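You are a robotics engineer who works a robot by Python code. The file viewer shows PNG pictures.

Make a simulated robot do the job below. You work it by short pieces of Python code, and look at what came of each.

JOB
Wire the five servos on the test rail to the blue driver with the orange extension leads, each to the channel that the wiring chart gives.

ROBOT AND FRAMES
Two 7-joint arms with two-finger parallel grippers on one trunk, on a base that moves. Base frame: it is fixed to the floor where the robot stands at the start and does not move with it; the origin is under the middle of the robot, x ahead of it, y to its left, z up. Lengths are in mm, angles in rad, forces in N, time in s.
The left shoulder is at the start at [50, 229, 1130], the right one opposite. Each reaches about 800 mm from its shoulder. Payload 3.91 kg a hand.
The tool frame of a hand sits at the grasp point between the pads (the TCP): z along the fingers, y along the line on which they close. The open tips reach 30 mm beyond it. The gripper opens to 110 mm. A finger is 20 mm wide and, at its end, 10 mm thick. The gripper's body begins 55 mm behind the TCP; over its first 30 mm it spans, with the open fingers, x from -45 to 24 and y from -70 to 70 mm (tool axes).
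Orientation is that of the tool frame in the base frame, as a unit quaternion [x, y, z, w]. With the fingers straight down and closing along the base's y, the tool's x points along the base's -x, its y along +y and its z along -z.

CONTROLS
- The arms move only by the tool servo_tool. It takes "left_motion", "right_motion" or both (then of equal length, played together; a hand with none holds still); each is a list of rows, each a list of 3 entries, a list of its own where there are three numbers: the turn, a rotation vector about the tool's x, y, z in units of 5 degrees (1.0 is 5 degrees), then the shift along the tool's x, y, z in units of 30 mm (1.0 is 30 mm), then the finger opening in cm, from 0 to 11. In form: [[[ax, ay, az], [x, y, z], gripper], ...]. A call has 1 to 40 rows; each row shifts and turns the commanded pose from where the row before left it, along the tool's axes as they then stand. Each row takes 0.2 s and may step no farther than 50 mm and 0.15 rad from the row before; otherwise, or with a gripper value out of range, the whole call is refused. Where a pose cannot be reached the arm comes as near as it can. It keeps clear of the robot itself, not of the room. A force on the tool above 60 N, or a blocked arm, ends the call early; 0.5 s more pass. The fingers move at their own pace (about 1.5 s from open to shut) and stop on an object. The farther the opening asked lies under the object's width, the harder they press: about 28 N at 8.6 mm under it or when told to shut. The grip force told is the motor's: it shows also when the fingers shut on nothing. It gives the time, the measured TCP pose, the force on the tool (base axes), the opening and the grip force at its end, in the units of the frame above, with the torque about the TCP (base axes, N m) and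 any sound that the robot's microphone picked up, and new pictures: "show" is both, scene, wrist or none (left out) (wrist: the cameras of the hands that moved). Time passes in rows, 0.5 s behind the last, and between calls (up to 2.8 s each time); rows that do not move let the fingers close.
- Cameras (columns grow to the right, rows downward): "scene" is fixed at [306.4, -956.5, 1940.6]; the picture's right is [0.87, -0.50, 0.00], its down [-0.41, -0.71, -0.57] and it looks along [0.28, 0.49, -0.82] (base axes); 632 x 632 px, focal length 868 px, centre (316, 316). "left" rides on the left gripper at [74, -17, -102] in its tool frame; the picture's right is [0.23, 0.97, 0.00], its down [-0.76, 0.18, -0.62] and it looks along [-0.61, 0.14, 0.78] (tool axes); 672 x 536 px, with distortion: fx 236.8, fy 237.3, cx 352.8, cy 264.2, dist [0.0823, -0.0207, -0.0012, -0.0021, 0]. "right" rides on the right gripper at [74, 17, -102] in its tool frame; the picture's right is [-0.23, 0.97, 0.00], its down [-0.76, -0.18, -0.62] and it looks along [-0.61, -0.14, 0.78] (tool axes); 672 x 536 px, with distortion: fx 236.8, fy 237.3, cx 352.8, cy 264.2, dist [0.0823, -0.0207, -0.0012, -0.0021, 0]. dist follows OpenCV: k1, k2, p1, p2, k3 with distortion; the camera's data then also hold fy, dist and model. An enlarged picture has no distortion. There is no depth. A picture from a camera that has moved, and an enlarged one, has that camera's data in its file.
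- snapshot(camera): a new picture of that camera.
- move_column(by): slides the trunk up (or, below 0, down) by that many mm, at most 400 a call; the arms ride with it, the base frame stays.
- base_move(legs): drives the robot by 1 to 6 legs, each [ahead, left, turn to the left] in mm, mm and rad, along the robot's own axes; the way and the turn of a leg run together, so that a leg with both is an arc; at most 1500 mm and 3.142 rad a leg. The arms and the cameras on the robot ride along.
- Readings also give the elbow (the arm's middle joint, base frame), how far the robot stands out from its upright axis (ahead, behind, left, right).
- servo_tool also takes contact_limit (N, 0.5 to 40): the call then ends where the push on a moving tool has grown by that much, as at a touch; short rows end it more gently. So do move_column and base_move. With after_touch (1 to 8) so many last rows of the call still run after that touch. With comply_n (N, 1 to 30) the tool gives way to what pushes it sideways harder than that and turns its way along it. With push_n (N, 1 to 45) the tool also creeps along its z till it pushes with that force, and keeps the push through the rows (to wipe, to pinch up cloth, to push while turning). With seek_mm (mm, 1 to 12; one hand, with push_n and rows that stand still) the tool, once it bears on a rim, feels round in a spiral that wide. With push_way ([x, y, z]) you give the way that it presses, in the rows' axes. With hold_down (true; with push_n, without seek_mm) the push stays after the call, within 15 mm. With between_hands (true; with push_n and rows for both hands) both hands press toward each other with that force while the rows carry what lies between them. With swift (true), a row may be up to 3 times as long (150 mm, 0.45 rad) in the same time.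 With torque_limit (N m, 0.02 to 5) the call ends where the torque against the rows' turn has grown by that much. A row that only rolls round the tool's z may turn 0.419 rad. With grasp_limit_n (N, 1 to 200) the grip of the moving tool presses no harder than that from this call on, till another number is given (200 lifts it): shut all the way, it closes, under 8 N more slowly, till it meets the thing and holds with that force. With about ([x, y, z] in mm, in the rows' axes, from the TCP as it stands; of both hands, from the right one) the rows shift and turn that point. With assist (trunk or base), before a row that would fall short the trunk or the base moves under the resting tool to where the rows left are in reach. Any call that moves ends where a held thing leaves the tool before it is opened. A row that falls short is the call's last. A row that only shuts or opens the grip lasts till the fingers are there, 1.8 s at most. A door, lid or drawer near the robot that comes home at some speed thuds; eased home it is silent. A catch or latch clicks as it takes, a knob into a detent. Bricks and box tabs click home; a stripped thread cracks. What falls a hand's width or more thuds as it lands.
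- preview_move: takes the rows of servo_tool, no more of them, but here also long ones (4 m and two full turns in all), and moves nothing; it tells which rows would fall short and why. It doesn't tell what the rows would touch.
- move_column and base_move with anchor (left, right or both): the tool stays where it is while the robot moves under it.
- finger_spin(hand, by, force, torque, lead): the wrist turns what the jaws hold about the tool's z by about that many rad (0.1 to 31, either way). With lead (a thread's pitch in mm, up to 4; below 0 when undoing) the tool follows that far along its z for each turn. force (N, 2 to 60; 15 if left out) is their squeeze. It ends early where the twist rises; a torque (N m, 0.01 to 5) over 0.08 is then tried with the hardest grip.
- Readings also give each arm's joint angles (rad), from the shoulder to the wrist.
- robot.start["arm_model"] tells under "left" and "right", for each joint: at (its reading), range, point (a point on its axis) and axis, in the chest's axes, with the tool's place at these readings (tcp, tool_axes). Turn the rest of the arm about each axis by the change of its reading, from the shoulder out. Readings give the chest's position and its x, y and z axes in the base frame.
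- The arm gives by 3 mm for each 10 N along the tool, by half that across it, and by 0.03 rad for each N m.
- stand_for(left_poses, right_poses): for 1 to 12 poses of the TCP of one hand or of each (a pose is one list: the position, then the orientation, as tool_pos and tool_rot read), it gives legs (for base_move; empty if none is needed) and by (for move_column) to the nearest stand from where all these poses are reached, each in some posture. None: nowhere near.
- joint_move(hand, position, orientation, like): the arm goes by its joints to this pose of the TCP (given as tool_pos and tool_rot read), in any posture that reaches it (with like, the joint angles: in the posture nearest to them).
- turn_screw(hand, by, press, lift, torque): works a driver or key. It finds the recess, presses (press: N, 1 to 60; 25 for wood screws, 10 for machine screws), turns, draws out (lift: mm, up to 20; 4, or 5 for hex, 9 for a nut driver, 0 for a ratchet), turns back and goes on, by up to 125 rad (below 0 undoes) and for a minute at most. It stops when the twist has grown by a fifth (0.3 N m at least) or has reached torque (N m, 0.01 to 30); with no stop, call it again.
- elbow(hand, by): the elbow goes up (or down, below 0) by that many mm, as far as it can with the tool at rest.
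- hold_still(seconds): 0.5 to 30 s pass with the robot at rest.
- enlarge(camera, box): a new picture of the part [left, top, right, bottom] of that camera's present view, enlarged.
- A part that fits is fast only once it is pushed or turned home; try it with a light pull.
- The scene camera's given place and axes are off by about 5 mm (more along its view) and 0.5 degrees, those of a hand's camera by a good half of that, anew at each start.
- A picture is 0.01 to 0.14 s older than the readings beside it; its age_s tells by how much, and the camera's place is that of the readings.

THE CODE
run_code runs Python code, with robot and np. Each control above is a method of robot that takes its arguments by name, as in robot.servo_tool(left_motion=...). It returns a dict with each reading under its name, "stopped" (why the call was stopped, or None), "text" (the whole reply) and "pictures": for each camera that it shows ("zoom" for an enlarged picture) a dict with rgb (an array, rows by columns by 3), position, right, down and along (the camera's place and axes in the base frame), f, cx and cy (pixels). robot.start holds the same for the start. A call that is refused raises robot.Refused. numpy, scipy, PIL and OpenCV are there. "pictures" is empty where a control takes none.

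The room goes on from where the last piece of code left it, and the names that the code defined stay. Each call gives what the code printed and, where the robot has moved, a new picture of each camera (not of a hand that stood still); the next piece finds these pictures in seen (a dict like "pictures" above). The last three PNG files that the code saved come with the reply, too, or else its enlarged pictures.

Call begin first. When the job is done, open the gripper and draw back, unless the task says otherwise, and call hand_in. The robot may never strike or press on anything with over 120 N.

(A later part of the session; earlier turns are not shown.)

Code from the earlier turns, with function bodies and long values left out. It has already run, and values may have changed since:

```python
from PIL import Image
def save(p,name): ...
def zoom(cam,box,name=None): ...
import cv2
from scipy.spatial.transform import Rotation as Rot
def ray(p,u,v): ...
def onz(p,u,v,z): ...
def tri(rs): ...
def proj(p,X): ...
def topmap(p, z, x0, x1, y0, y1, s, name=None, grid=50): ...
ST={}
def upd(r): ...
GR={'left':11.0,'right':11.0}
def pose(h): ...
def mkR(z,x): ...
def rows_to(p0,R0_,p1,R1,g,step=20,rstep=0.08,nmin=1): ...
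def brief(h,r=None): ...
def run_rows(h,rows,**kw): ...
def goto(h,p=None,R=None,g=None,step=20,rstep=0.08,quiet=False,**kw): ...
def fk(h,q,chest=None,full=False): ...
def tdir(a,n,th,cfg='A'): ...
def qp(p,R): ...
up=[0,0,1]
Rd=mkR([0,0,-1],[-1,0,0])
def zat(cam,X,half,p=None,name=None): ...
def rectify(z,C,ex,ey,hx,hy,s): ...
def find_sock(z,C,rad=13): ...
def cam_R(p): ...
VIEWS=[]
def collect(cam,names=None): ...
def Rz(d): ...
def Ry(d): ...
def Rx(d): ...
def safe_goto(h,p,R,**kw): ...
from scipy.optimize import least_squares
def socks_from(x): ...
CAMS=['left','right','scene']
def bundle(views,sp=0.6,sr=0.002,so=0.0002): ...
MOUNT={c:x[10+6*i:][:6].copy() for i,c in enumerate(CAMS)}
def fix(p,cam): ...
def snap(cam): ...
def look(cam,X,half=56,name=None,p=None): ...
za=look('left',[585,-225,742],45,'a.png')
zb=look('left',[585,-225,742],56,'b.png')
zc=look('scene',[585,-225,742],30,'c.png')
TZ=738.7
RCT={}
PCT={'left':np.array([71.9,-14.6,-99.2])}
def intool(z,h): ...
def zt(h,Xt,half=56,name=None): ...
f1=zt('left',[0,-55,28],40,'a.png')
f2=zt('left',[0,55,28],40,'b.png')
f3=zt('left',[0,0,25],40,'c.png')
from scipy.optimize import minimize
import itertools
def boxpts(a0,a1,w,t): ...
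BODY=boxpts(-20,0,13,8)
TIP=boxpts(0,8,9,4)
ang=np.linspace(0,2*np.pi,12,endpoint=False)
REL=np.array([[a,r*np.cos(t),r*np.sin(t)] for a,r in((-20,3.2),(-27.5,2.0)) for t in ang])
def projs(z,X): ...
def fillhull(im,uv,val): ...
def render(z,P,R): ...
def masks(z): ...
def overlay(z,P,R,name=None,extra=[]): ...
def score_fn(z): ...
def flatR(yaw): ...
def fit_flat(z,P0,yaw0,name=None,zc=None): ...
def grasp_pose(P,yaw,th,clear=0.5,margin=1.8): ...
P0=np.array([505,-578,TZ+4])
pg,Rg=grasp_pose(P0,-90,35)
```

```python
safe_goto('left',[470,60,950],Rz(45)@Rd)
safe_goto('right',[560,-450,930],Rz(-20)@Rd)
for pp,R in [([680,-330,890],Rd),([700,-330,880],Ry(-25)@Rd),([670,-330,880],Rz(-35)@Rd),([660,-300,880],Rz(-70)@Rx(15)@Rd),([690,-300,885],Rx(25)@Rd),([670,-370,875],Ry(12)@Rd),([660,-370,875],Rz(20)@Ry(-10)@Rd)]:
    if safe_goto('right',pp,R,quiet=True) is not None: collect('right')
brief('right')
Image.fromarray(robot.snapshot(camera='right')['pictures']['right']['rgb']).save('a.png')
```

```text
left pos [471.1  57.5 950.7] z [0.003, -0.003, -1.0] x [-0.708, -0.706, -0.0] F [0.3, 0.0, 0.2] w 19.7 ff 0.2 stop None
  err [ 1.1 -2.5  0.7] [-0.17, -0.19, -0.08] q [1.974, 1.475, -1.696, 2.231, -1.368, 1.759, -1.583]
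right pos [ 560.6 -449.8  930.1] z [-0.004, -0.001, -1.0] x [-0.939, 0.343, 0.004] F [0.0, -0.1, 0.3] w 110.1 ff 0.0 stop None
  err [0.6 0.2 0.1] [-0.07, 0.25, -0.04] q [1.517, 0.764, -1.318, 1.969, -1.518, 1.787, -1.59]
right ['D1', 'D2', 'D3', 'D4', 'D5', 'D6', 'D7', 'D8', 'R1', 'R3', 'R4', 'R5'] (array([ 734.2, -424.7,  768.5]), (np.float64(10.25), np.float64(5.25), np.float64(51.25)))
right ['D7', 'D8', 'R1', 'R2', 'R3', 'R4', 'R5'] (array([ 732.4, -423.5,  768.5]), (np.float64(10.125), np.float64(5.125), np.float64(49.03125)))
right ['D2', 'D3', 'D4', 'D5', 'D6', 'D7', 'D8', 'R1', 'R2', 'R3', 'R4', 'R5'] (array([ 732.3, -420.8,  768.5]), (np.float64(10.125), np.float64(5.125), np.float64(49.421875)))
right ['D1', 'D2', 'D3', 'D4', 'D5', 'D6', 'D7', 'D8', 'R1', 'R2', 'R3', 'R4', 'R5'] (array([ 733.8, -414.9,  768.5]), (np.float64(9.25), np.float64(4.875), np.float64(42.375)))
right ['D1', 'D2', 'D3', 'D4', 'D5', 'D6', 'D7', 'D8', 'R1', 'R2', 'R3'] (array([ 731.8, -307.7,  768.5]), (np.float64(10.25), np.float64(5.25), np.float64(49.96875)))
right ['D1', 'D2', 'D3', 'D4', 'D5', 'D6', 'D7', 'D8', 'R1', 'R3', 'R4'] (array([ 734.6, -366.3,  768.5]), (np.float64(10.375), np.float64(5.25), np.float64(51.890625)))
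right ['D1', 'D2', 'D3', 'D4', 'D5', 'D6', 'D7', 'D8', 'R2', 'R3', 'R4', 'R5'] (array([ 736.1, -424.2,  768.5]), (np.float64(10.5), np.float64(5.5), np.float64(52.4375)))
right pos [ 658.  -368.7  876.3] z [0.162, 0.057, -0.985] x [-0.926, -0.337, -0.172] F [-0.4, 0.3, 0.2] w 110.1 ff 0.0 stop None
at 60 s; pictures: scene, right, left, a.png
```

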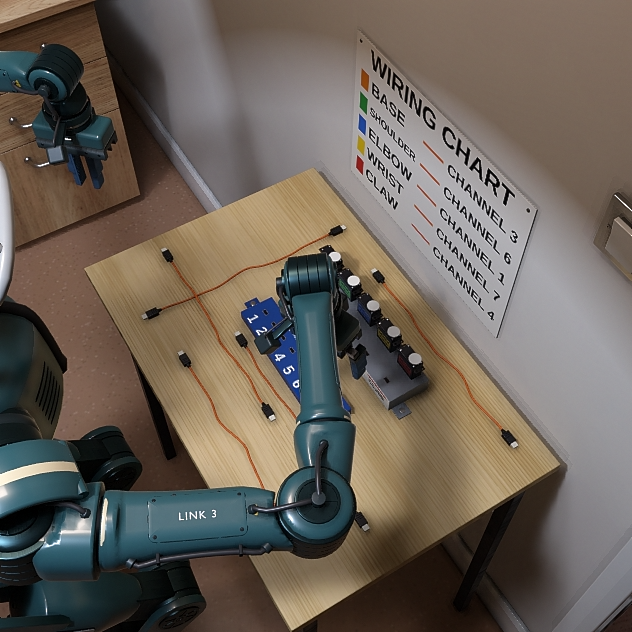

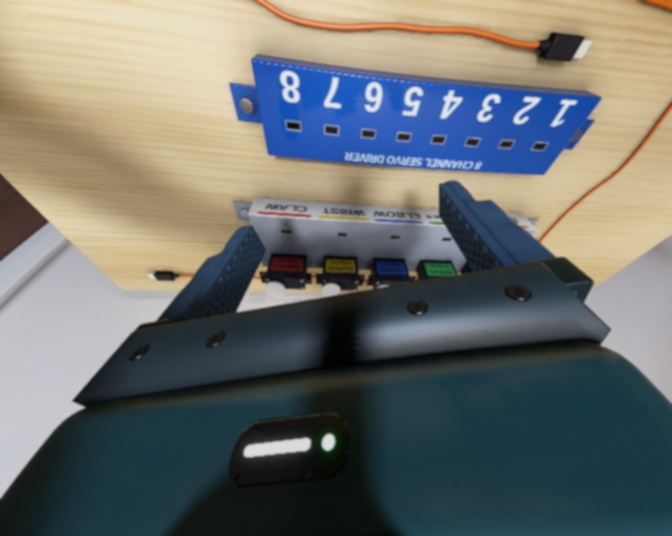

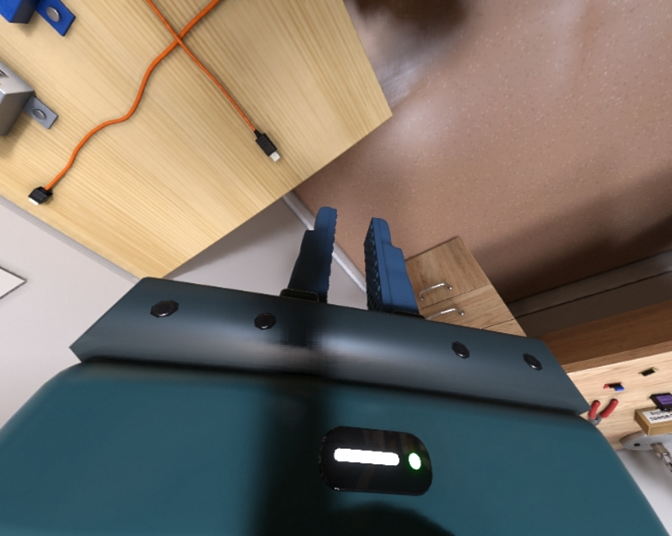

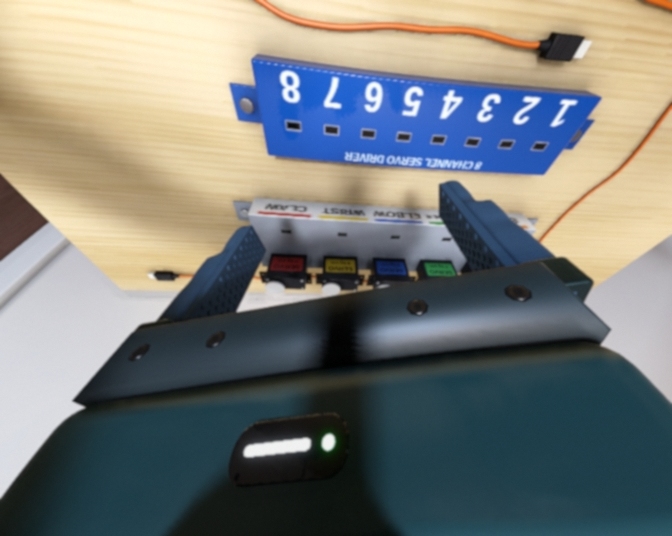

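```python
s=bundle(VIEWS);x=s.x
with np.printoptions(precision=4):
    print(x[:10]);print(x[10:28].reshape(3,6));print(x[28:].reshape(-1,6));print(np.sqrt(np.mean(s.fun**2)))
    SOCK=socks_from(x);MOUNT={c:x[10+6*i:][:6].copy() for i,c in enumerate(CAMS)}
    for h in('left','right'):
        Ps=[];Rs=[]
        for j,V in enumerate(VIEWS):
            if V['cam']!=h:continue
            st=V['st'];P=np.array(st[h+'_tool_pos']);R=Rot.from_quat(st[h+'_tool_rot']).as_matrix()
            m=MOUNT[h];Ps.append(R.T@(V['pos']+V['R']@m[:3]-P));Rs.append(R.T@V['R']@Rot.from_rotvec(m[3:]).as_matrix())
        print(h,np.mean(Ps,0),np.std(Ps,0))
        RCT[h]=Rot.from_matrix(np.array(Rs)).mean().as_matrix()
        if h=='right':PCT[h]=np.mean(Ps,0)
safe_goto('right',[520,-500,900],Rz(-20)@Rd)
f1=zt('right',[0,-55,28],40,'a.png');f2=zt('right',[0,55,28],40,'b.png')
goto('right',g=2.0);upd(robot.hold_still(seconds=1.5));print(ST['right_grip_width'])
f3=zt('right',[0,0,25],40,'c.png')
for f,w in [(f1,-55.8),(f2,55.8),(f3,-10.7),(f3,10.7)]:
    print([proj(f,[xx,w,30]) for xx in(10,-10)])
```

```text
[ 642.2752 -304.4699  756.1843    0.0227   29.1424  737.7155 -302.3208  768.1605    0.0227   58.281 ]
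[[ 0.8025 -1.1007  0.1161  0.     -0.0012 -0.0034]
 [ 4.8698  2.7147  5.6693  0.0004  0.0047  0.0018]
 [-2.6465  0.4351 -7.1912 -0.0026 -0.      0.    ]]
[[-0.0986  0.6019 -0.7898  0.0012  0.0005  0.0001]
 [-0.     -0.      0.     -0.      0.     -0.    ]
 [ 0.4271 -0.1037  0.328   0.0002 -0.0011  0.0003]
 [-0.2537 -0.9085 -0.2026  0.0008  0.0021 -0.0009]
 [-1.514  -0.2455  0.0266  0.0002 -0.0002  0.0005]
 [-1.4266  0.0195  0.9172  0.0005 -0.0008 -0.0011]
 [ 0.0313 -0.0586  0.1498  0.0002 -0.0006  0.0008]
 [ 0.1409 -0.17   -0.3077 -0.0009  0.0004  0.0013]
 [ 1.1242 -0.4146  0.043   0.0001  0.001   0.0006]
 [-0.0429  0.575  -0.0612 -0.0017  0.0002  0.0003]
 [ 0.6036  0.1138  0.3248  0.0011 -0.0009  0.0008]
 [-0.1102  0.7499 -0.1891 -0.0018 -0.0001 -0.0014]
 [-0.3058  0.0493 -0.8243 -0.      0.0001  0.0002]
 [ 0.0402  0.7141  0.387   0.0011 -0.0002 -0.0008]
 [ 0.4949 -1.2876  0.0259 -0.0005  0.0005 -0.0011]]
0.8006338615778515
left [ 73.077  -15.4042 -99.5951] [0.8423 0.9034 0.4844]
right [  68.0299   20.004  -100.0959] [0.885  1.2291 0.6832]
right pos [ 520.9 -500.2  897.9] z [0.0, 0.002, -1.0] x [-0.939, 0.343, 0.0] F [0.7, -0.3, 0.1] w 110.1 ff 0.0 stop None
  err [ 0.9 -0.2 -2.1] [0.11, -0.02, -0.04] q [1.435, 0.993, -1.325, 2.161, -1.559, 1.719, -1.635]
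right pos [ 520.8 -499.9  897.8] z [0.0, 0.0, -1.0] x [-0.939, 0.344, 0.0] F [-0.1, 0.2, 0.5] w 19.8 ff 0.0 stop None
  err [-0.1  0.3 -0.1] [-0.11, 0.02, -0.11] q [1.435, 0.99, -1.326, 2.161, -1.559, 1.723, -1.63]
19.8
[array([269.9, 146.8]), array([390.7, 363.1])]
[array([345.1, 112.8]), array([347.3, 381.1])]
[array([154.6, 141.9]), array([232.7, 374.9])]
[array([449.9,  77.2]), array([505.7, 320. ])]
at 65 s; pictures: scene, right, a.png, b.png, c.png
```

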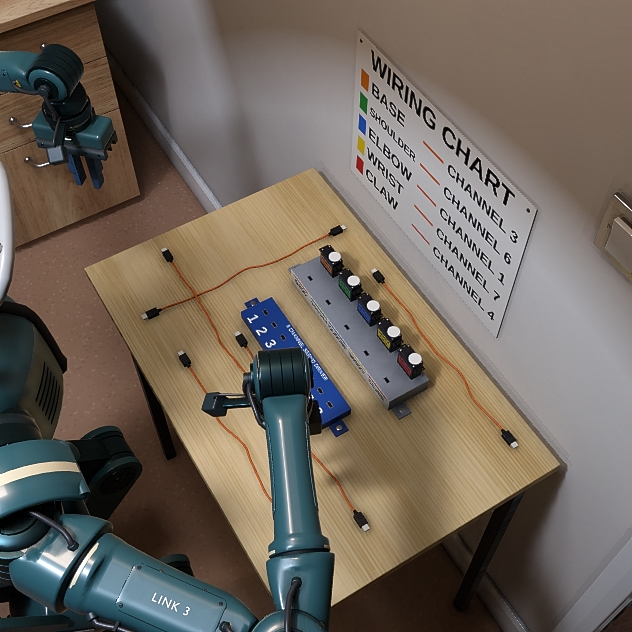

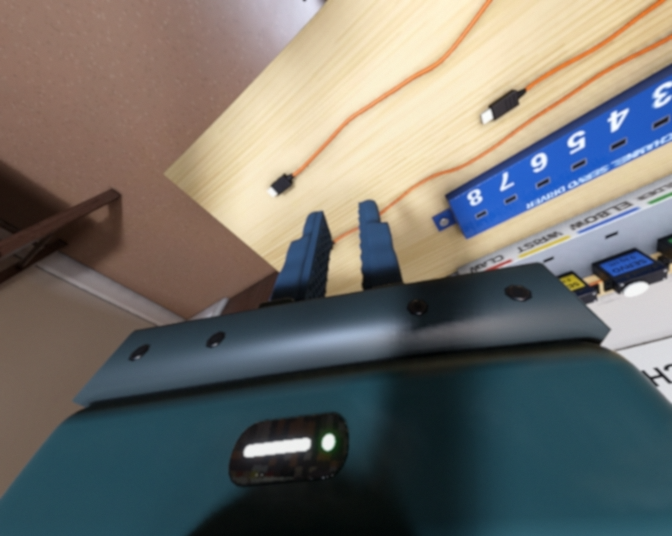

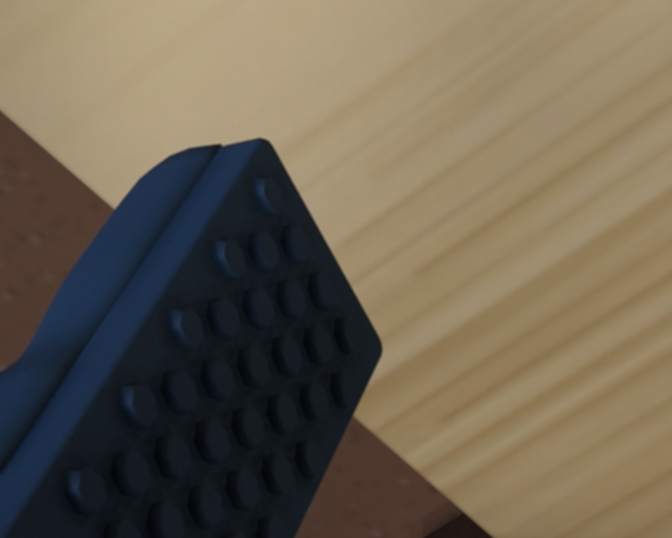

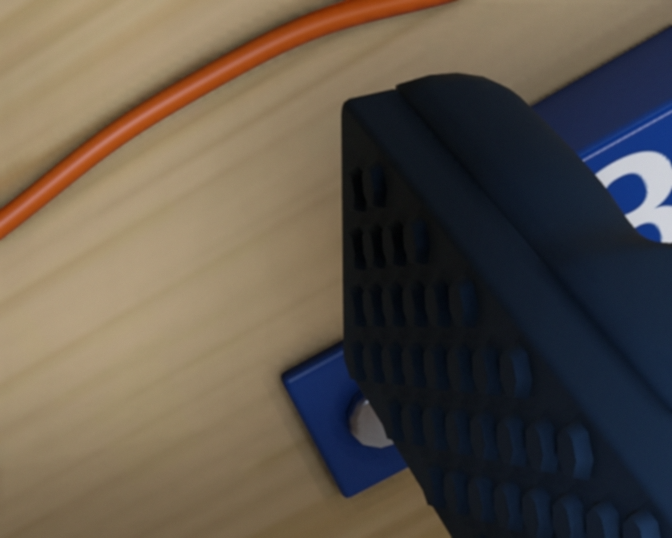

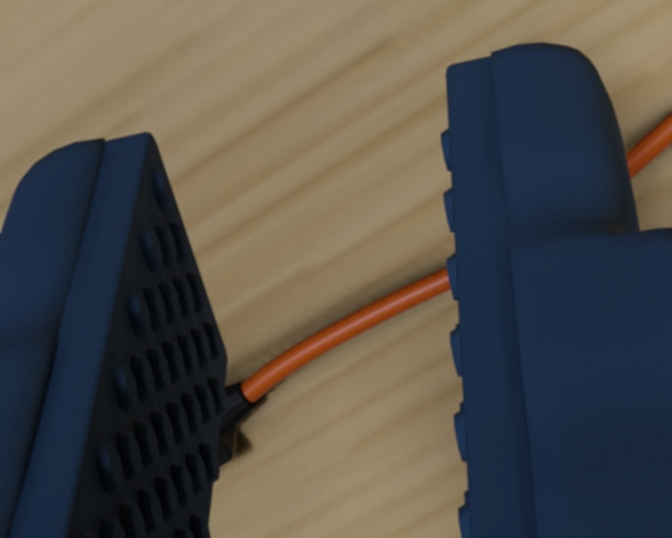

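```python
pts=[(f1,[10,-55.8,30],(265,137)),(f1,[-10,-55.8,30],(384,352)),(f2,[10,55.8,30],(343,100)),(f2,[-10,55.8,30],(345,376)),(f3,[10,-10.7,30],(150,131)),(f3,[10,10.7,30],(446,65)),(f3,[-10,-10.7,30],(228,362))]
def rr(d): return np.concatenate([proj(f,np.array(X)-d)-u for f,X,u in pts])
so=least_squares(rr,np.zeros(3));print(so.x,so.fun)
PCT['right']=PCT['right']+so.x
PARK={'right':([340,-720,980],Rz(-20)@Rd),'left':([470,60,950],Rz(45)@Rd)}
safe_goto('right',*PARK['right'])
safe_goto('left',[510,-300,880],tdir([0,-1,0],up,45))
safe_goto('left',pg+[0,0,35],Rg)
z=look('left',P0,45)
P,yaw=fit_flat(z,P0,-90,'a.png')
zs=look('scene',P0,40,'b.png')
```

```text
[-0.8  0.1 -0.2] [-0.9 -0.6  1.5  2.  -0.6  0.4 -0.1 -5.6 -0.1 -0.1 -0.2  0.9  0.6  3.3]
right pos [ 338.  -719.   977.3] z [0.0, 0.0, -1.0] x [-0.939, 0.344, 0.0] F [0.4, 1.6, -0.2] w 19.8 ff 0.0 stop None
  err [-2.   1.  -2.7] [0.0, 0.0, -0.15] q [1.421, 2.108, -1.004, 2.349, -1.201, 1.82, -2.484]
left pos [ 511.  -301.   881.9] z [-0.001, -0.705, -0.71] x [0.001, -0.71, 0.705] F [0.4, -0.5, -0.2] w 19.7 ff 0.0 stop None
  err [ 1.  -1.   1.9] [0.21, 0.07, -0.03] q [1.588, 0.686, -1.737, 2.121, -1.487, 0.66, -0.215]
left pos [ 507.6 -541.4  800.5] z [0.004, -0.818, -0.575] x [-0.004, -0.575, 0.818] F [-0.5, 0.6, -0.5] w 19.7 ff 0.1 stop None
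  err [2.6 4.5 0.9] [0.09, -0.32, 0.08] q [1.318, -0.051, -1.777, 1.506, -1.909, 0.408, 0.105]
plug [ 504.6 -580.9  742.7] yaw -90.2 q 0.93
at 78 s; pictures: scene, right, left, a.png, b.png
```

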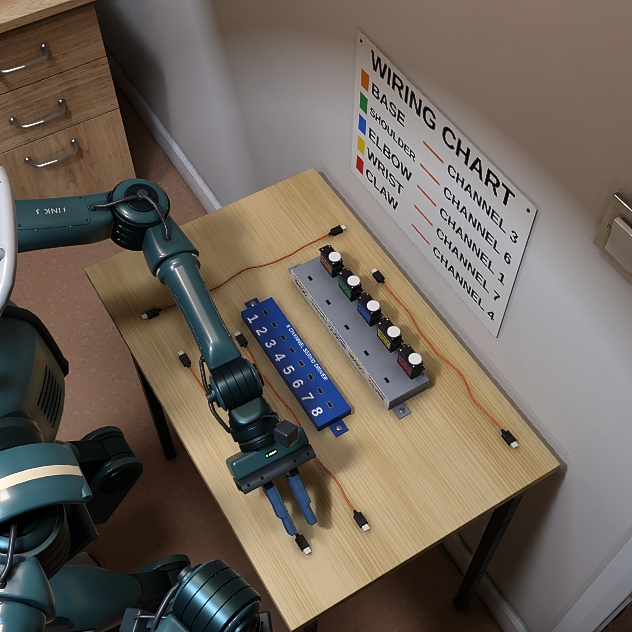

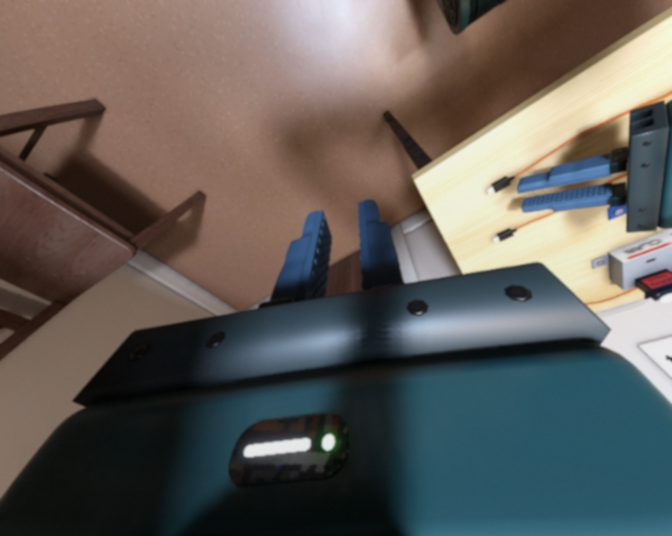

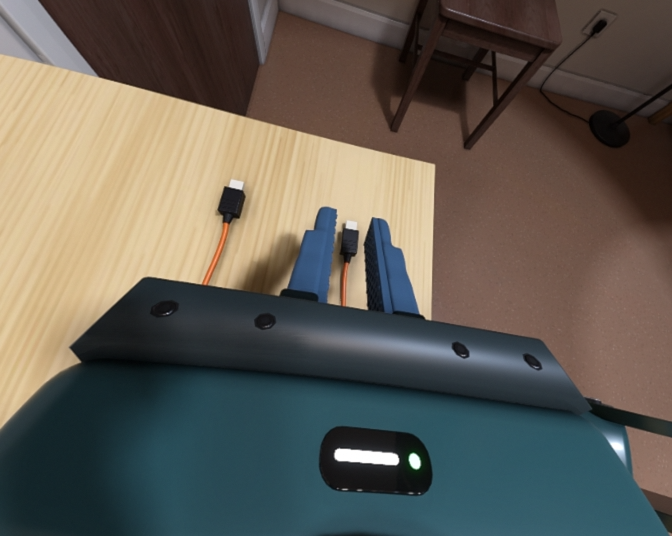

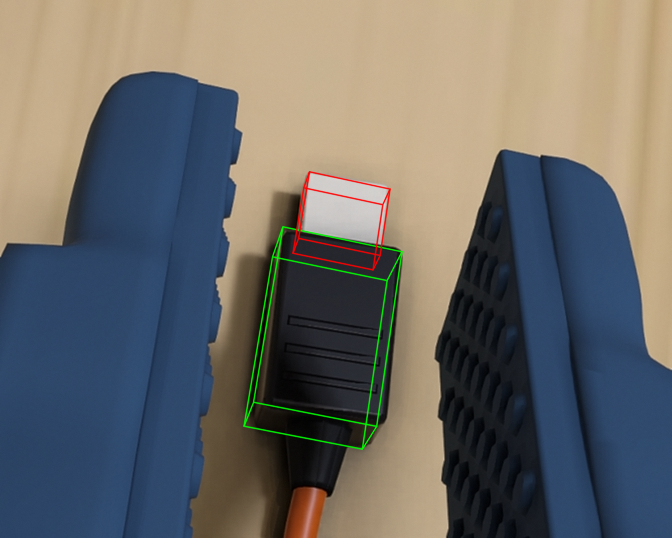

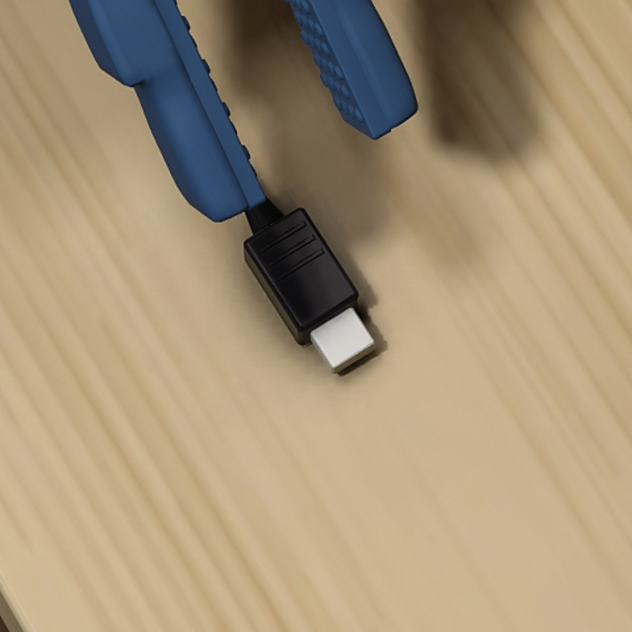

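```python
def camtool(z,h):
    R=cam_R(z)@RCT[h].T;return z['position']-R@PCT[h],R
def relmove(h,z,pt,Rt=None,**kw):
    p0,R0_=camtool(z,h);Rt=R0_ if Rt is None else Rt
    step=kw.pop('step',15);rstep=kw.pop('rstep',0.08)
    return run_rows(h,rows_to(p0,R0_,np.array(pt,float),Rt,GR[h],step,rstep),**kw)
def shift(h,d,step=15,**kw):
    p0,R0_=pose(h);return run_rows(h,rows_to(p0,R0_,p0+np.array(d,float),R0_,GR[h],step),**kw)
def finger_poly(z,h,w):
    p,R=camtool(z,h)
    return [[p+R@np.array([xx,s*w/2,zz]) for xx,zz in((10,10),(10,30),(-10,30),(-10,10))] for s in(-1,1)]
h='left'
pg,Rg=grasp_pose(P,yaw,35)
relmove(h,z,pg+[0,0,5],Rg);brief(h)
z=look(h,P,45);P,yaw=fit_flat(z,P,yaw,'a.png')
pg,Rg=grasp_pose(P,yaw,35);print('remaining',pg-camtool(z,h)[0])
relmove(h,z,pg+[0,0,3],Rg);brief(h)
r=shift(h,[0,0,-7],step=0.5,contact_limit=2);print(r['text'])
z=look(h,P,45);P,yaw=fit_flat(z,P,yaw,'b.png')
pg,Rg=grasp_pose(P,yaw,35);print('remaining',pg-camtool(z,h)[0],'read',pg-pose(h)[0])
```

```text
left pos [ 503.9 -551.8  766.6] z [-0.006, -0.825, -0.565] x [-0.005, -0.565, 0.825] F [-0.9, -0.6, 0.4] w 19.7 ff 0.0 stop None
plug [ 503.2 -581.9  742.7] yaw -86.2 q 0.93
remaining [-3.8  0.5 -3.5]
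left pos [ 499.2 -551.3  767.7] z [0.055, -0.816, -0.575] x [0.042, -0.574, 0.818] F [-0.2, 1.0, -0.5] w 19.7 ff 0.1 stop None
STOPPED stopped in row 7 (left hand): the force on the tool changed by as much as was asked; the commanded pose now lies on the row's line, as far along as the tool got
time_s: 81.5
left_tool_pos: [497.3, -553.6, 765.9]
left_tool_rot: [0.649, -0.605, 0.336, 0.315]
left_force: [-1.1, -0.5, 0.7]
left_torque: [0.01, -0.03, -0.01]
left_grip_width: 19.7
left_finger_force: 0.1
left_joint angles: [1.185, -0.086, -1.759, 1.463, -2.166, 0.445, 0.274]
left_elbow: [482.4, -102.2, 939.4]
right_tool_pos: [339.7, -718.9, 979.7]
right_tool_rot: [0.175, 0.985, 0.0, 0.0]
right_force: [-0.6, -0.2, 0.1]
right_torque: [-0.04, 0.0, -0.01]
right_grip_width: 19.8
right_finger_force: 0.0
right_joint angles: [1.422, 2.107, -1.0, 2.347, -1.197, 1.826, -2.482]
right_elbow: [56.4, -788.9, 1089.6]
left joints allow a turn about the tool's z of: [4.363, -2.618]
trunk travel left (down, up): [-276.0, 227.0]
robot x, y, heading: [150.3, -285.0, -0.001]
stands out: [402.0, 295.0, 295.0, 569.0]
chest position: [149.8, -285.9, 1053.9]
chest axes: [[1.0, -0.0015, 0.0], [0.0015, 1.0, 0.0], [0.0, 0.0, 1.0]]
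stopped in row 7 (left hand): the force on the tool changed by as much as was asked; the commanded pose now lies on the row's line, as far along as the tool got
plug [ 503.2 -580.3  742.7] yaw -86.0 q 0.92
remaining [ 1.5  2.  -1.3] read [ 3.7  5.3 -1.3]
at 81 s; pictures: scene, left, a.png, b.png
```

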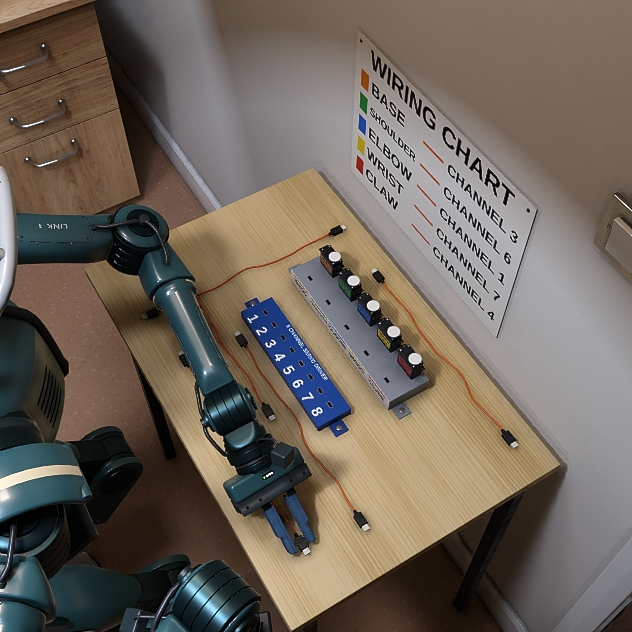

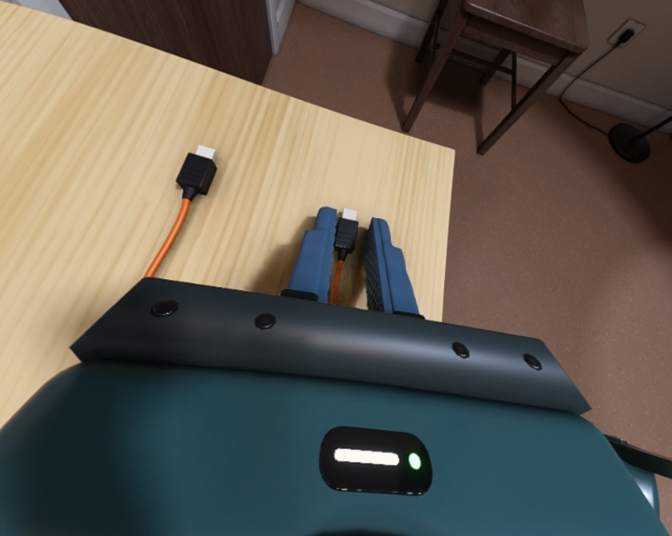

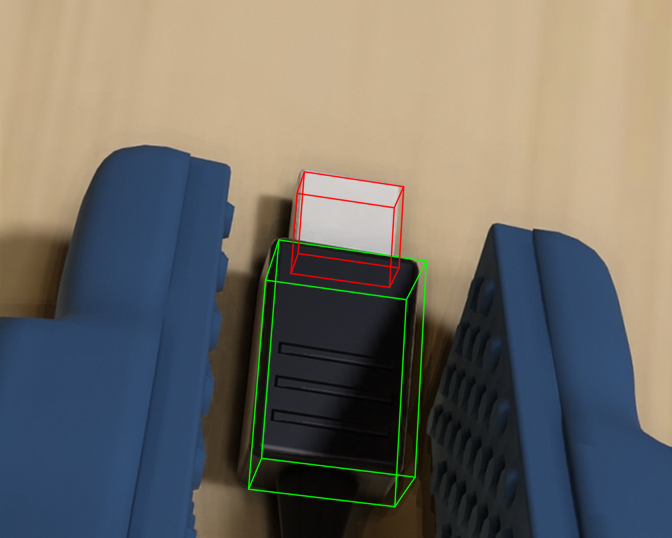

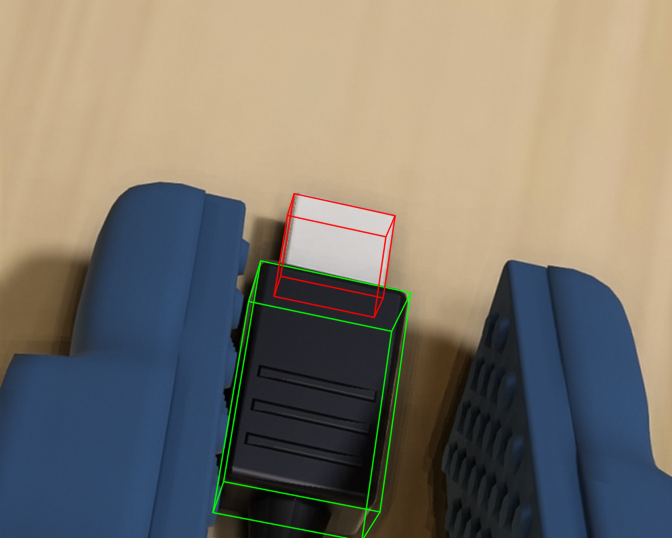

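```python
def state(tag):
    global z,P,yaw,pg,Rg
    z=look(h,P,45);P,yaw=fit_flat(z,P,yaw,'b.png')
    pg,Rg=grasp_pose(P,yaw,35);pc,Rc=camtool(z,h)
    print(tag,'remaining',pg-pc,'rot',np.degrees(Rot.from_matrix(Rg@Rc.T).as_rotvec()),'cam tool',pc,'read',pose(h)[0],ST[h+'_force'],ST[h+'_joint angles'])
shift(h,[0,0,2]);state('up2')
shift(h,[1.5,2,0]);state('xy')
upd(robot.hold_still(seconds=1));state('hold')
r=shift(h,[0,0,-6],step=0.5,contact_limit=3);state('down')
```

```text
plug [ 503.  -581.7  742.7] yaw -85.5 q 0.91
up2 remaining [ 1.6  1.7 -5. ] rot [-0.3 -0.1  0.6] cam tool [ 499.  -551.4  769.6] read [ 497.3 -553.6  767.8] [-1.1, 0.0, -0.3] [1.187, -0.087, -1.756, 1.464, -2.166, 0.45, 0.276]
plug [ 503.2 -581.1  742.7] yaw -87.8 q 0.95
xy remaining [ 1.5 -0.4 -4.4] rot [-0.3 -0.2 -1.7] cam tool [ 500.5 -548.6  769. ] read [ 498.7 -550.5  768.4] [0.2, -0.2, 0.2] [1.19, -0.079, -1.758, 1.471, -2.161, 0.447, 0.272]
plug [ 503.3 -581.1  742.7] yaw -87.6 q 0.95
hold remaining [ 1.5 -0.4 -4.2] rot [-0.3 -0.2 -1.5] cam tool [ 500.5 -548.6  768.8] read [ 498.7 -550.6  768.3] [0.1, -0.5, -0.4] [1.19, -0.079, -1.758, 1.471, -2.161, 0.447, 0.272]
STOPPED stopped in row 9 (left hand): the force on the tool changed by as much as was asked; the commanded pose now lies on the row's line, as far along as the tool got
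plug [ 503.7 -581.2  742.7] yaw -88.1 q 0.95
down remaining [ 0.6  0.6 -2.5] rot [-0.2 -0.1 -2.1] cam tool [ 502.1 -549.8  767.1] read [ 499.9 -552.1  766.1] [0.2, -0.2, 0.4] [1.189, -0.084, -1.759, 1.459, -2.154, 0.442, 0.262]
at 86 s; pictures: scene, b.png
```

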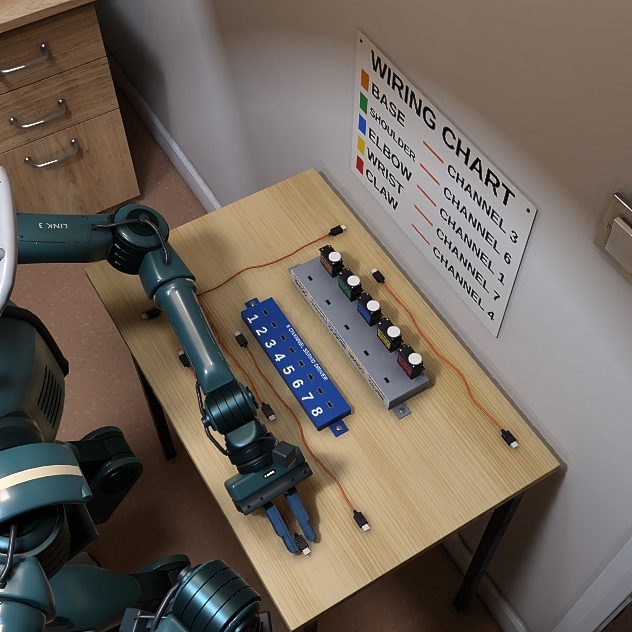

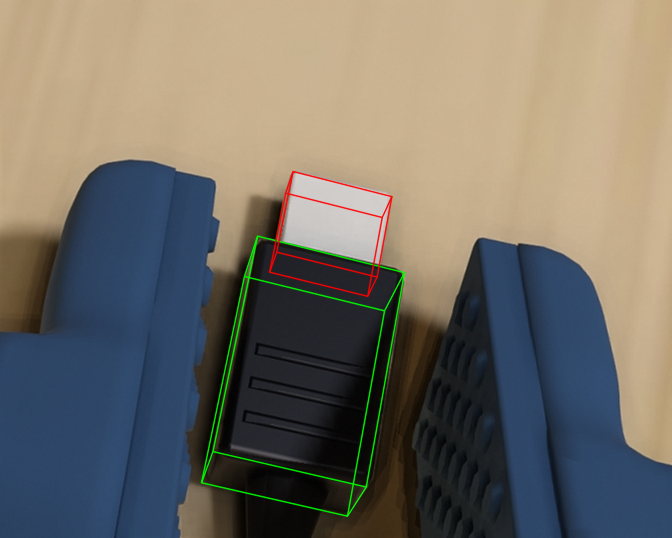

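```python
def meanF(h,t=0.6):
    r=upd(robot.hold_still(seconds=t));return r
for i in range(3):
    shift(h,[0,0,-0.8]);r=meanF(h);print(pose(h)[0],ST[h+'_force'],ST[h+'_torque'],[ (k,v) for k,v in r.items() if 'mean' in k])
    if ST[h+'_force'][2]>4:break
state('press')
```

```text
[ 499.2 -551.1  766.3] [0.4, 0.3, 2.7] [-0.02, -0.05, -0.01] [('left_mean force', [0.51, -0.53, 2.5]), ('right_mean force', [0.27, -0.03, -0.04])]
[ 499.1 -551.   766.3] [2.4, -0.7, 4.1] [-0.09, -0.08, 0.03] [('left_mean force', [2.07, -0.66, 4.16]), ('right_mean force', [0.01, 0.11, -0.09])]
plug [ 504.4 -582.3  742.7] yaw -88.0 q 0.95
press remaining [ 1.3  0.  -2.7] rot [ 0.1 -0.1 -2. ] cam tool [ 501.9 -550.3  767.3] read [ 499.1 -551.   766.3] [2.4, -0.7, 4.1] [1.18, -0.08, -1.756, 1.464, -2.169, 0.44, 0.267]
at 88 s; pictures: scene, b.png
```

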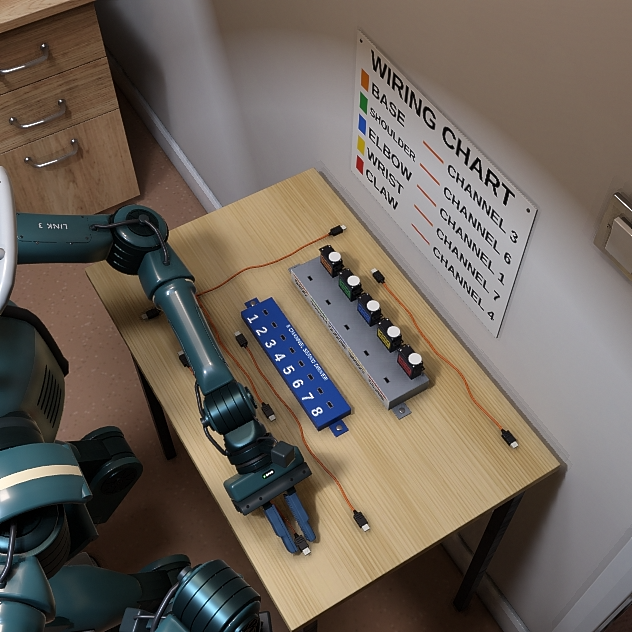

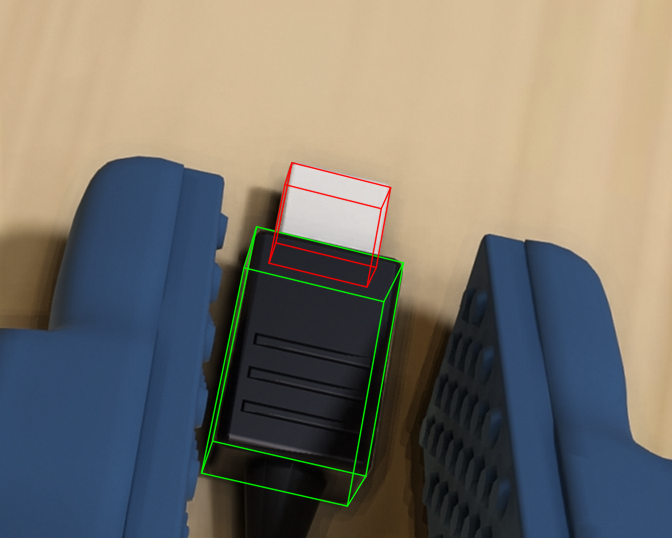

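```python
TZ=740.5
shift(h,[0.7,0.8,1.8]);meanF(h);print(ST[h+'_mean force'])
GR[h]=0
r=run_rows(h,[[[0,0,0],[0,0,0],0]]*3);brief(h)
shift(h,[0,0,30],step=8);brief(h)
def plug_in_tool_nominal(th,margin=1.8,clear=0.5):
    p,R=grasp_pose([0,0,0],0,th,clear,margin)
    return R.T@(np.array([0,0,TZ+4])-p),R.T
def fit_held(h,P0,R0_,name=None,half=40):
    z=zt(h,P0-R0_[:,0]*6,half);f=score_fn(z)
    def mk(v): return P0+R0_@v[:3],R0_@Rot.from_rotvec(np.radians([0,v[3],v[4]])).as_matrix()
    def c(v):
        return -f(*mk(v))+ 60*(v[2]/1.0)**2+60*(v[3]/4)**2+60*(v[4]/1.5)**2
    v=np.zeros(5)
    for s in(1.5,0.7,0.3):
        v=minimize(c,v,method='Nelder-Mead',options=dict(initial_simplex=np.vstack([v,v+np.diag([s,s,s,3*s,2*s])]),xatol=0.02,fatol=1,maxfev=600)).x
    P,R=mk(v);print('held dev a,w,n,pitch,yaw',v,'P',P)
    overlay(z,P,R,name);return P,R,z
Pn,Rn=plug_in_tool_nominal(35)
Ph,Rh,zh=fit_held(h,Pn,Rn,'a.png');save(zh,'c.png')
pc,Rc=pose(h)
zs=look('scene',pc+Rc@Ph,30);overlay(zs,pc+Rc@Ph,Rc@Rh,'b.png');
```

```text
[0.26, -0.44, 0.45]
left pos [ 499.5 -550.8  765.5] z [0.054, -0.816, -0.576] x [0.04, -0.575, 0.817] F [0.1, 0.4, 0.3] w 12.0 ff 28.5 stop None
left pos [ 501.1 -550.   794. ] z [0.054, -0.816, -0.576] x [0.04, -0.575, 0.817] F [0.5, 0.1, 0.4] w 12.0 ff 28.0 stop None
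held dev a,w,n,pitch,yaw [-0.2 -0.5 -0.9 -0.3 -0.7] P [-0.3  0.5 39.2]
at 91 s; pictures: scene, left, a.png, c.png, b.png
```

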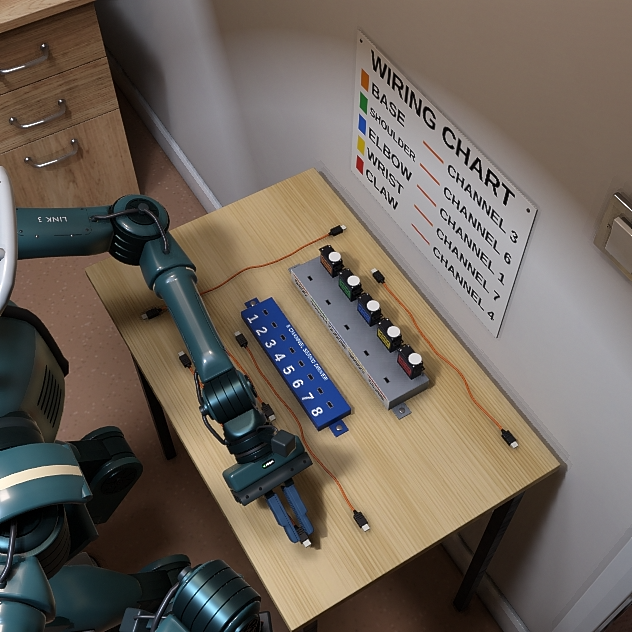

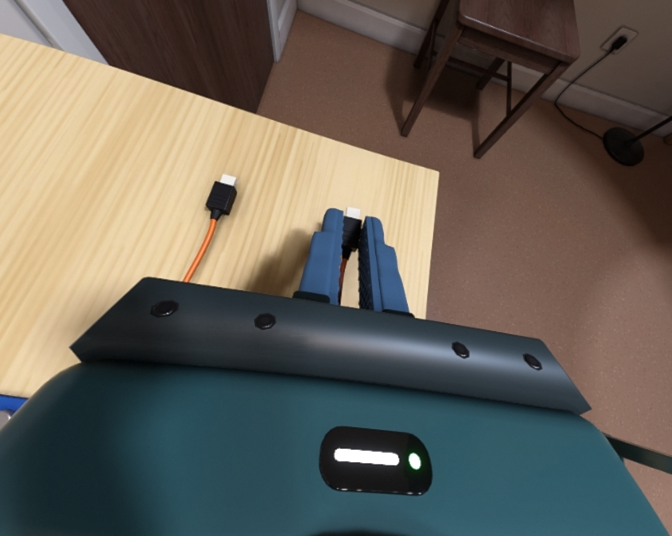

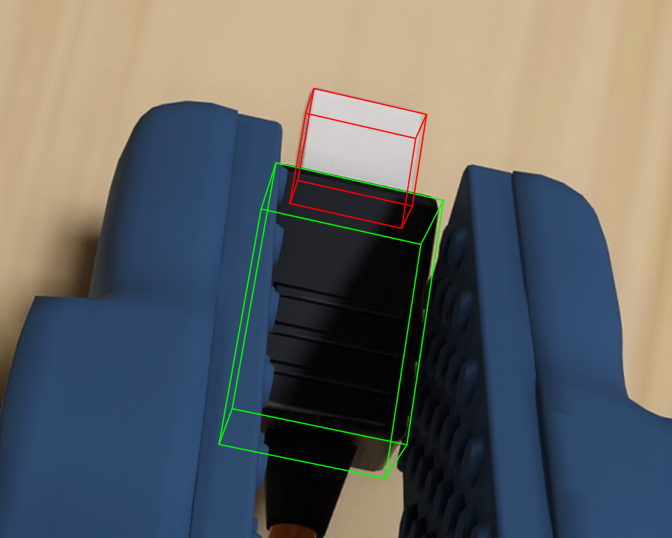

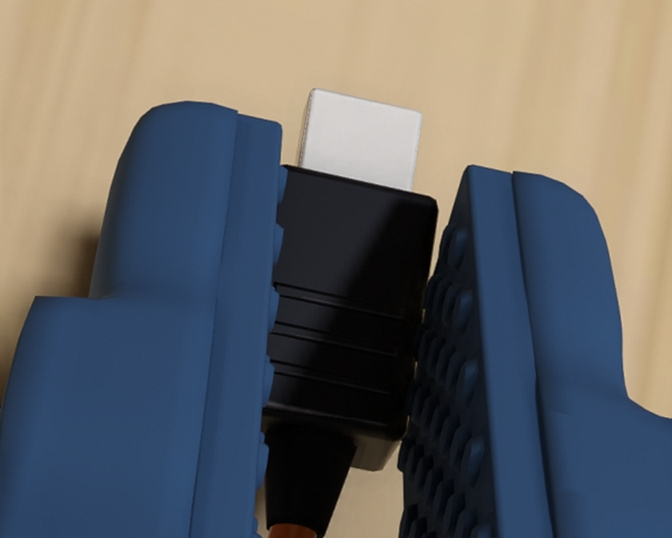

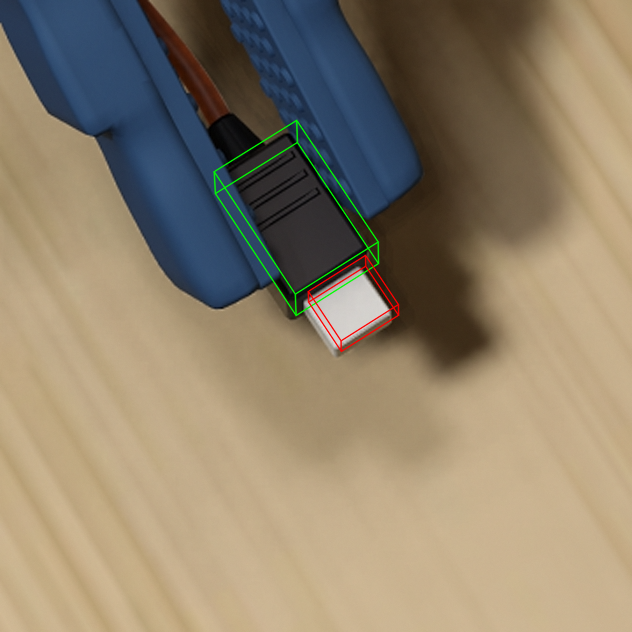

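```python
YAWS=np.degrees(0.0225)
Rplug_ins=Rz(YAWS)@np.stack([np.array([0,0,-1.]),np.cross([-1.,0,0],[0,0,-1.]),np.array([-1.,0,0])],1)
print(np.linalg.det(Rplug_ins))
def tool_for(Pw,Rw,Ph,Rh):
    R=Rw@Rh.T;return np.array(Pw,float)-R@Ph,R
safe_goto(h,[520,-500,860],pose(h)[1],step=12)
pt,Rt=tool_for([570,-470,830],Rplug_ins,Ph,Rn)
safe_goto(h,pt,Rt,step=12,rstep=0.06)
zoom('scene',[130,280,430,580],'a.png');
```

```text
0.9999999999999997
left pos [ 521.1 -501.2  860.2] z [0.054, -0.816, -0.576] x [0.04, -0.575, 0.817] F [-0.5, 0.9, -0.7] w 12.0 ff 27.5 stop None
  err [ 1.1 -1.2  0.2] [0.0, 0.0, 0.0] q [1.381, 0.099, -1.656, 1.702, -1.957, 0.55, 0.227]
left pos [ 545.7 -471.3  862.8] z [0.574, 0.02, -0.819] x [-0.819, -0.025, -0.574] F [0.2, -1.1, 0.2] w 12.0 ff 28.4 stop None
  err [-1.5 -0.3  0.9] [0.14, -0.02, 0.56] q [1.868, -0.4, -1.908, 1.464, -1.834, 1.358, -1.173]
at 101 s; pictures: scene, left, a.png
```

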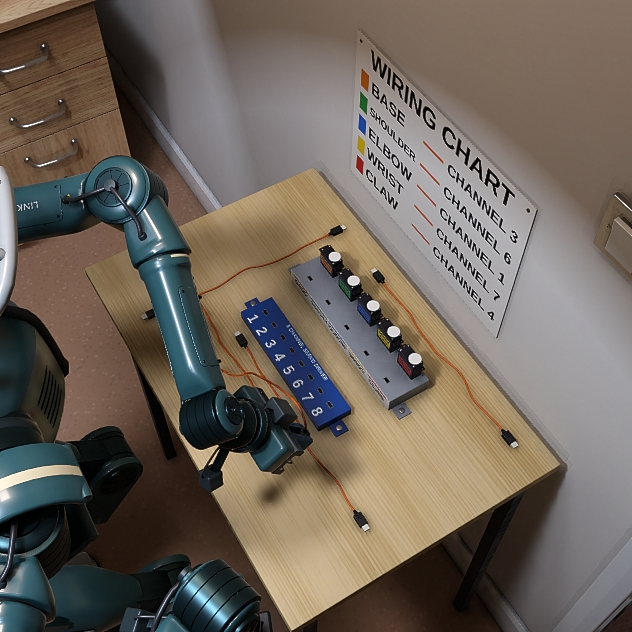

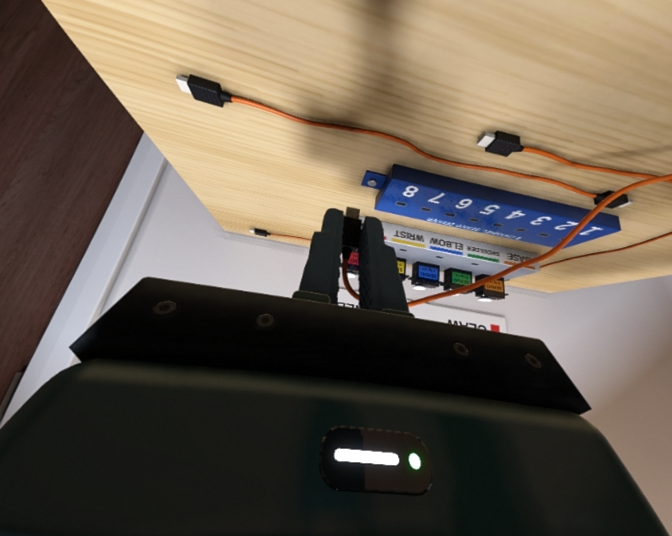

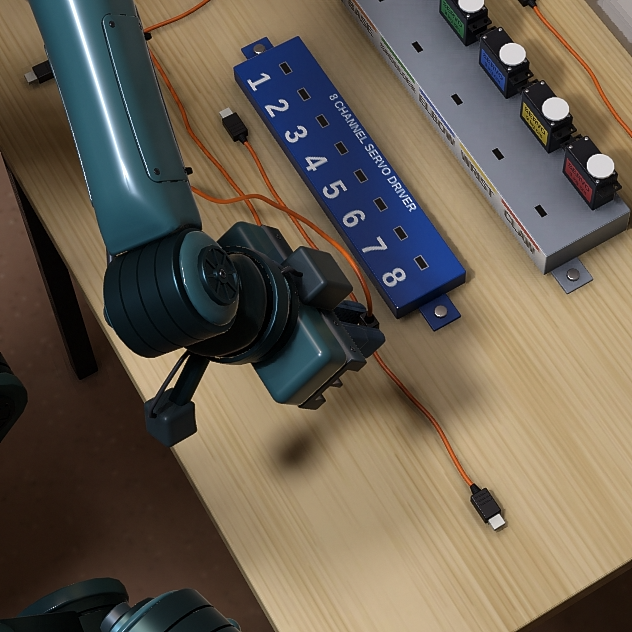

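```python
for k in SOCK: SOCK[k]=SOCK[k]+[0,0,1.5]
print(SOCK)
tgt='R3'
pt,Rt=tool_for(SOCK[tgt]+[-60,-20,8+50],Rplug_ins,Ph,Rn)
safe_goto(h,pt,Rt,step=12,rstep=0.06)
pt,Rt=tool_for(SOCK[tgt]+[0,0,8+15],Rplug_ins,Ph,Rn)
safe_goto(h,pt,Rt,step=10,rstep=0.06)
z=look(h,SOCK[tgt]+[0,0,10],45);pc,Rc=camtool(z,h)
def sock_poly(C,w=10.3,t=5.3): return [C+Rz(YAWS)@np.array([a*t/2,b*w/2,0]) for a,b in((1,1),(1,-1),(-1,-1),(-1,1))]
overlay(z,pc+Rc@Ph,Rc@Rh,'a.png',[sock_poly(SOCK[tgt])]);save(z,'c.png')
zoom('scene',[130,200,430,500],'b.png');
```

```text
{'D1': array([ 640. , -202.5,  757.7]), 'D2': array([ 640.6, -231.6,  757.7]), 'D3': array([ 641.3, -260.8,  757.7]), 'D4': array([ 641.9, -289.9,  757.7]), 'D5': array([ 642.6, -319. ,  757.7]), 'D6': array([ 643.3, -348.2,  757.7]), 'D7': array([ 643.9, -377.3,  757.7]), 'D8': array([ 644.6, -406.4,  757.7]), 'R1': array([ 735.1, -185.8,  769.7]), 'R2': array([ 736.4, -244.1,  769.7]), 'R3': array([ 737.7, -302.3,  769.7]), 'R4': array([ 739. , -360.6,  769.7]), 'R5': array([ 740.4, -418.9,  769.7])}
left pos [ 655.7 -322.6  860.7] z [0.572, 0.012, -0.82] x [-0.82, -0.019, -0.572] F [0.3, -0.8, 0.2] w 12.0 ff 27.8 stop None
  err [0.8 0.7 1.1] [-0.05, 0.09, 0.02] q [1.887, 0.063, -2.042, 1.672, -1.943, 1.152, -1.36]
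left pos [ 713.4 -304.9  822.3] z [0.577, 0.005, -0.816] x [-0.816, -0.015, -0.577] F [0.2, -0.2, 0.0] w 12.0 ff 27.9 stop None
  err [-1.5 -1.6 -2.3] [-0.27, -0.28, -0.41] q [1.778, 0.07, -2.098, 1.468, -1.984, 1.026, -1.497]
at 106 s; pictures: scene, left, a.png, c.png, b.png
```

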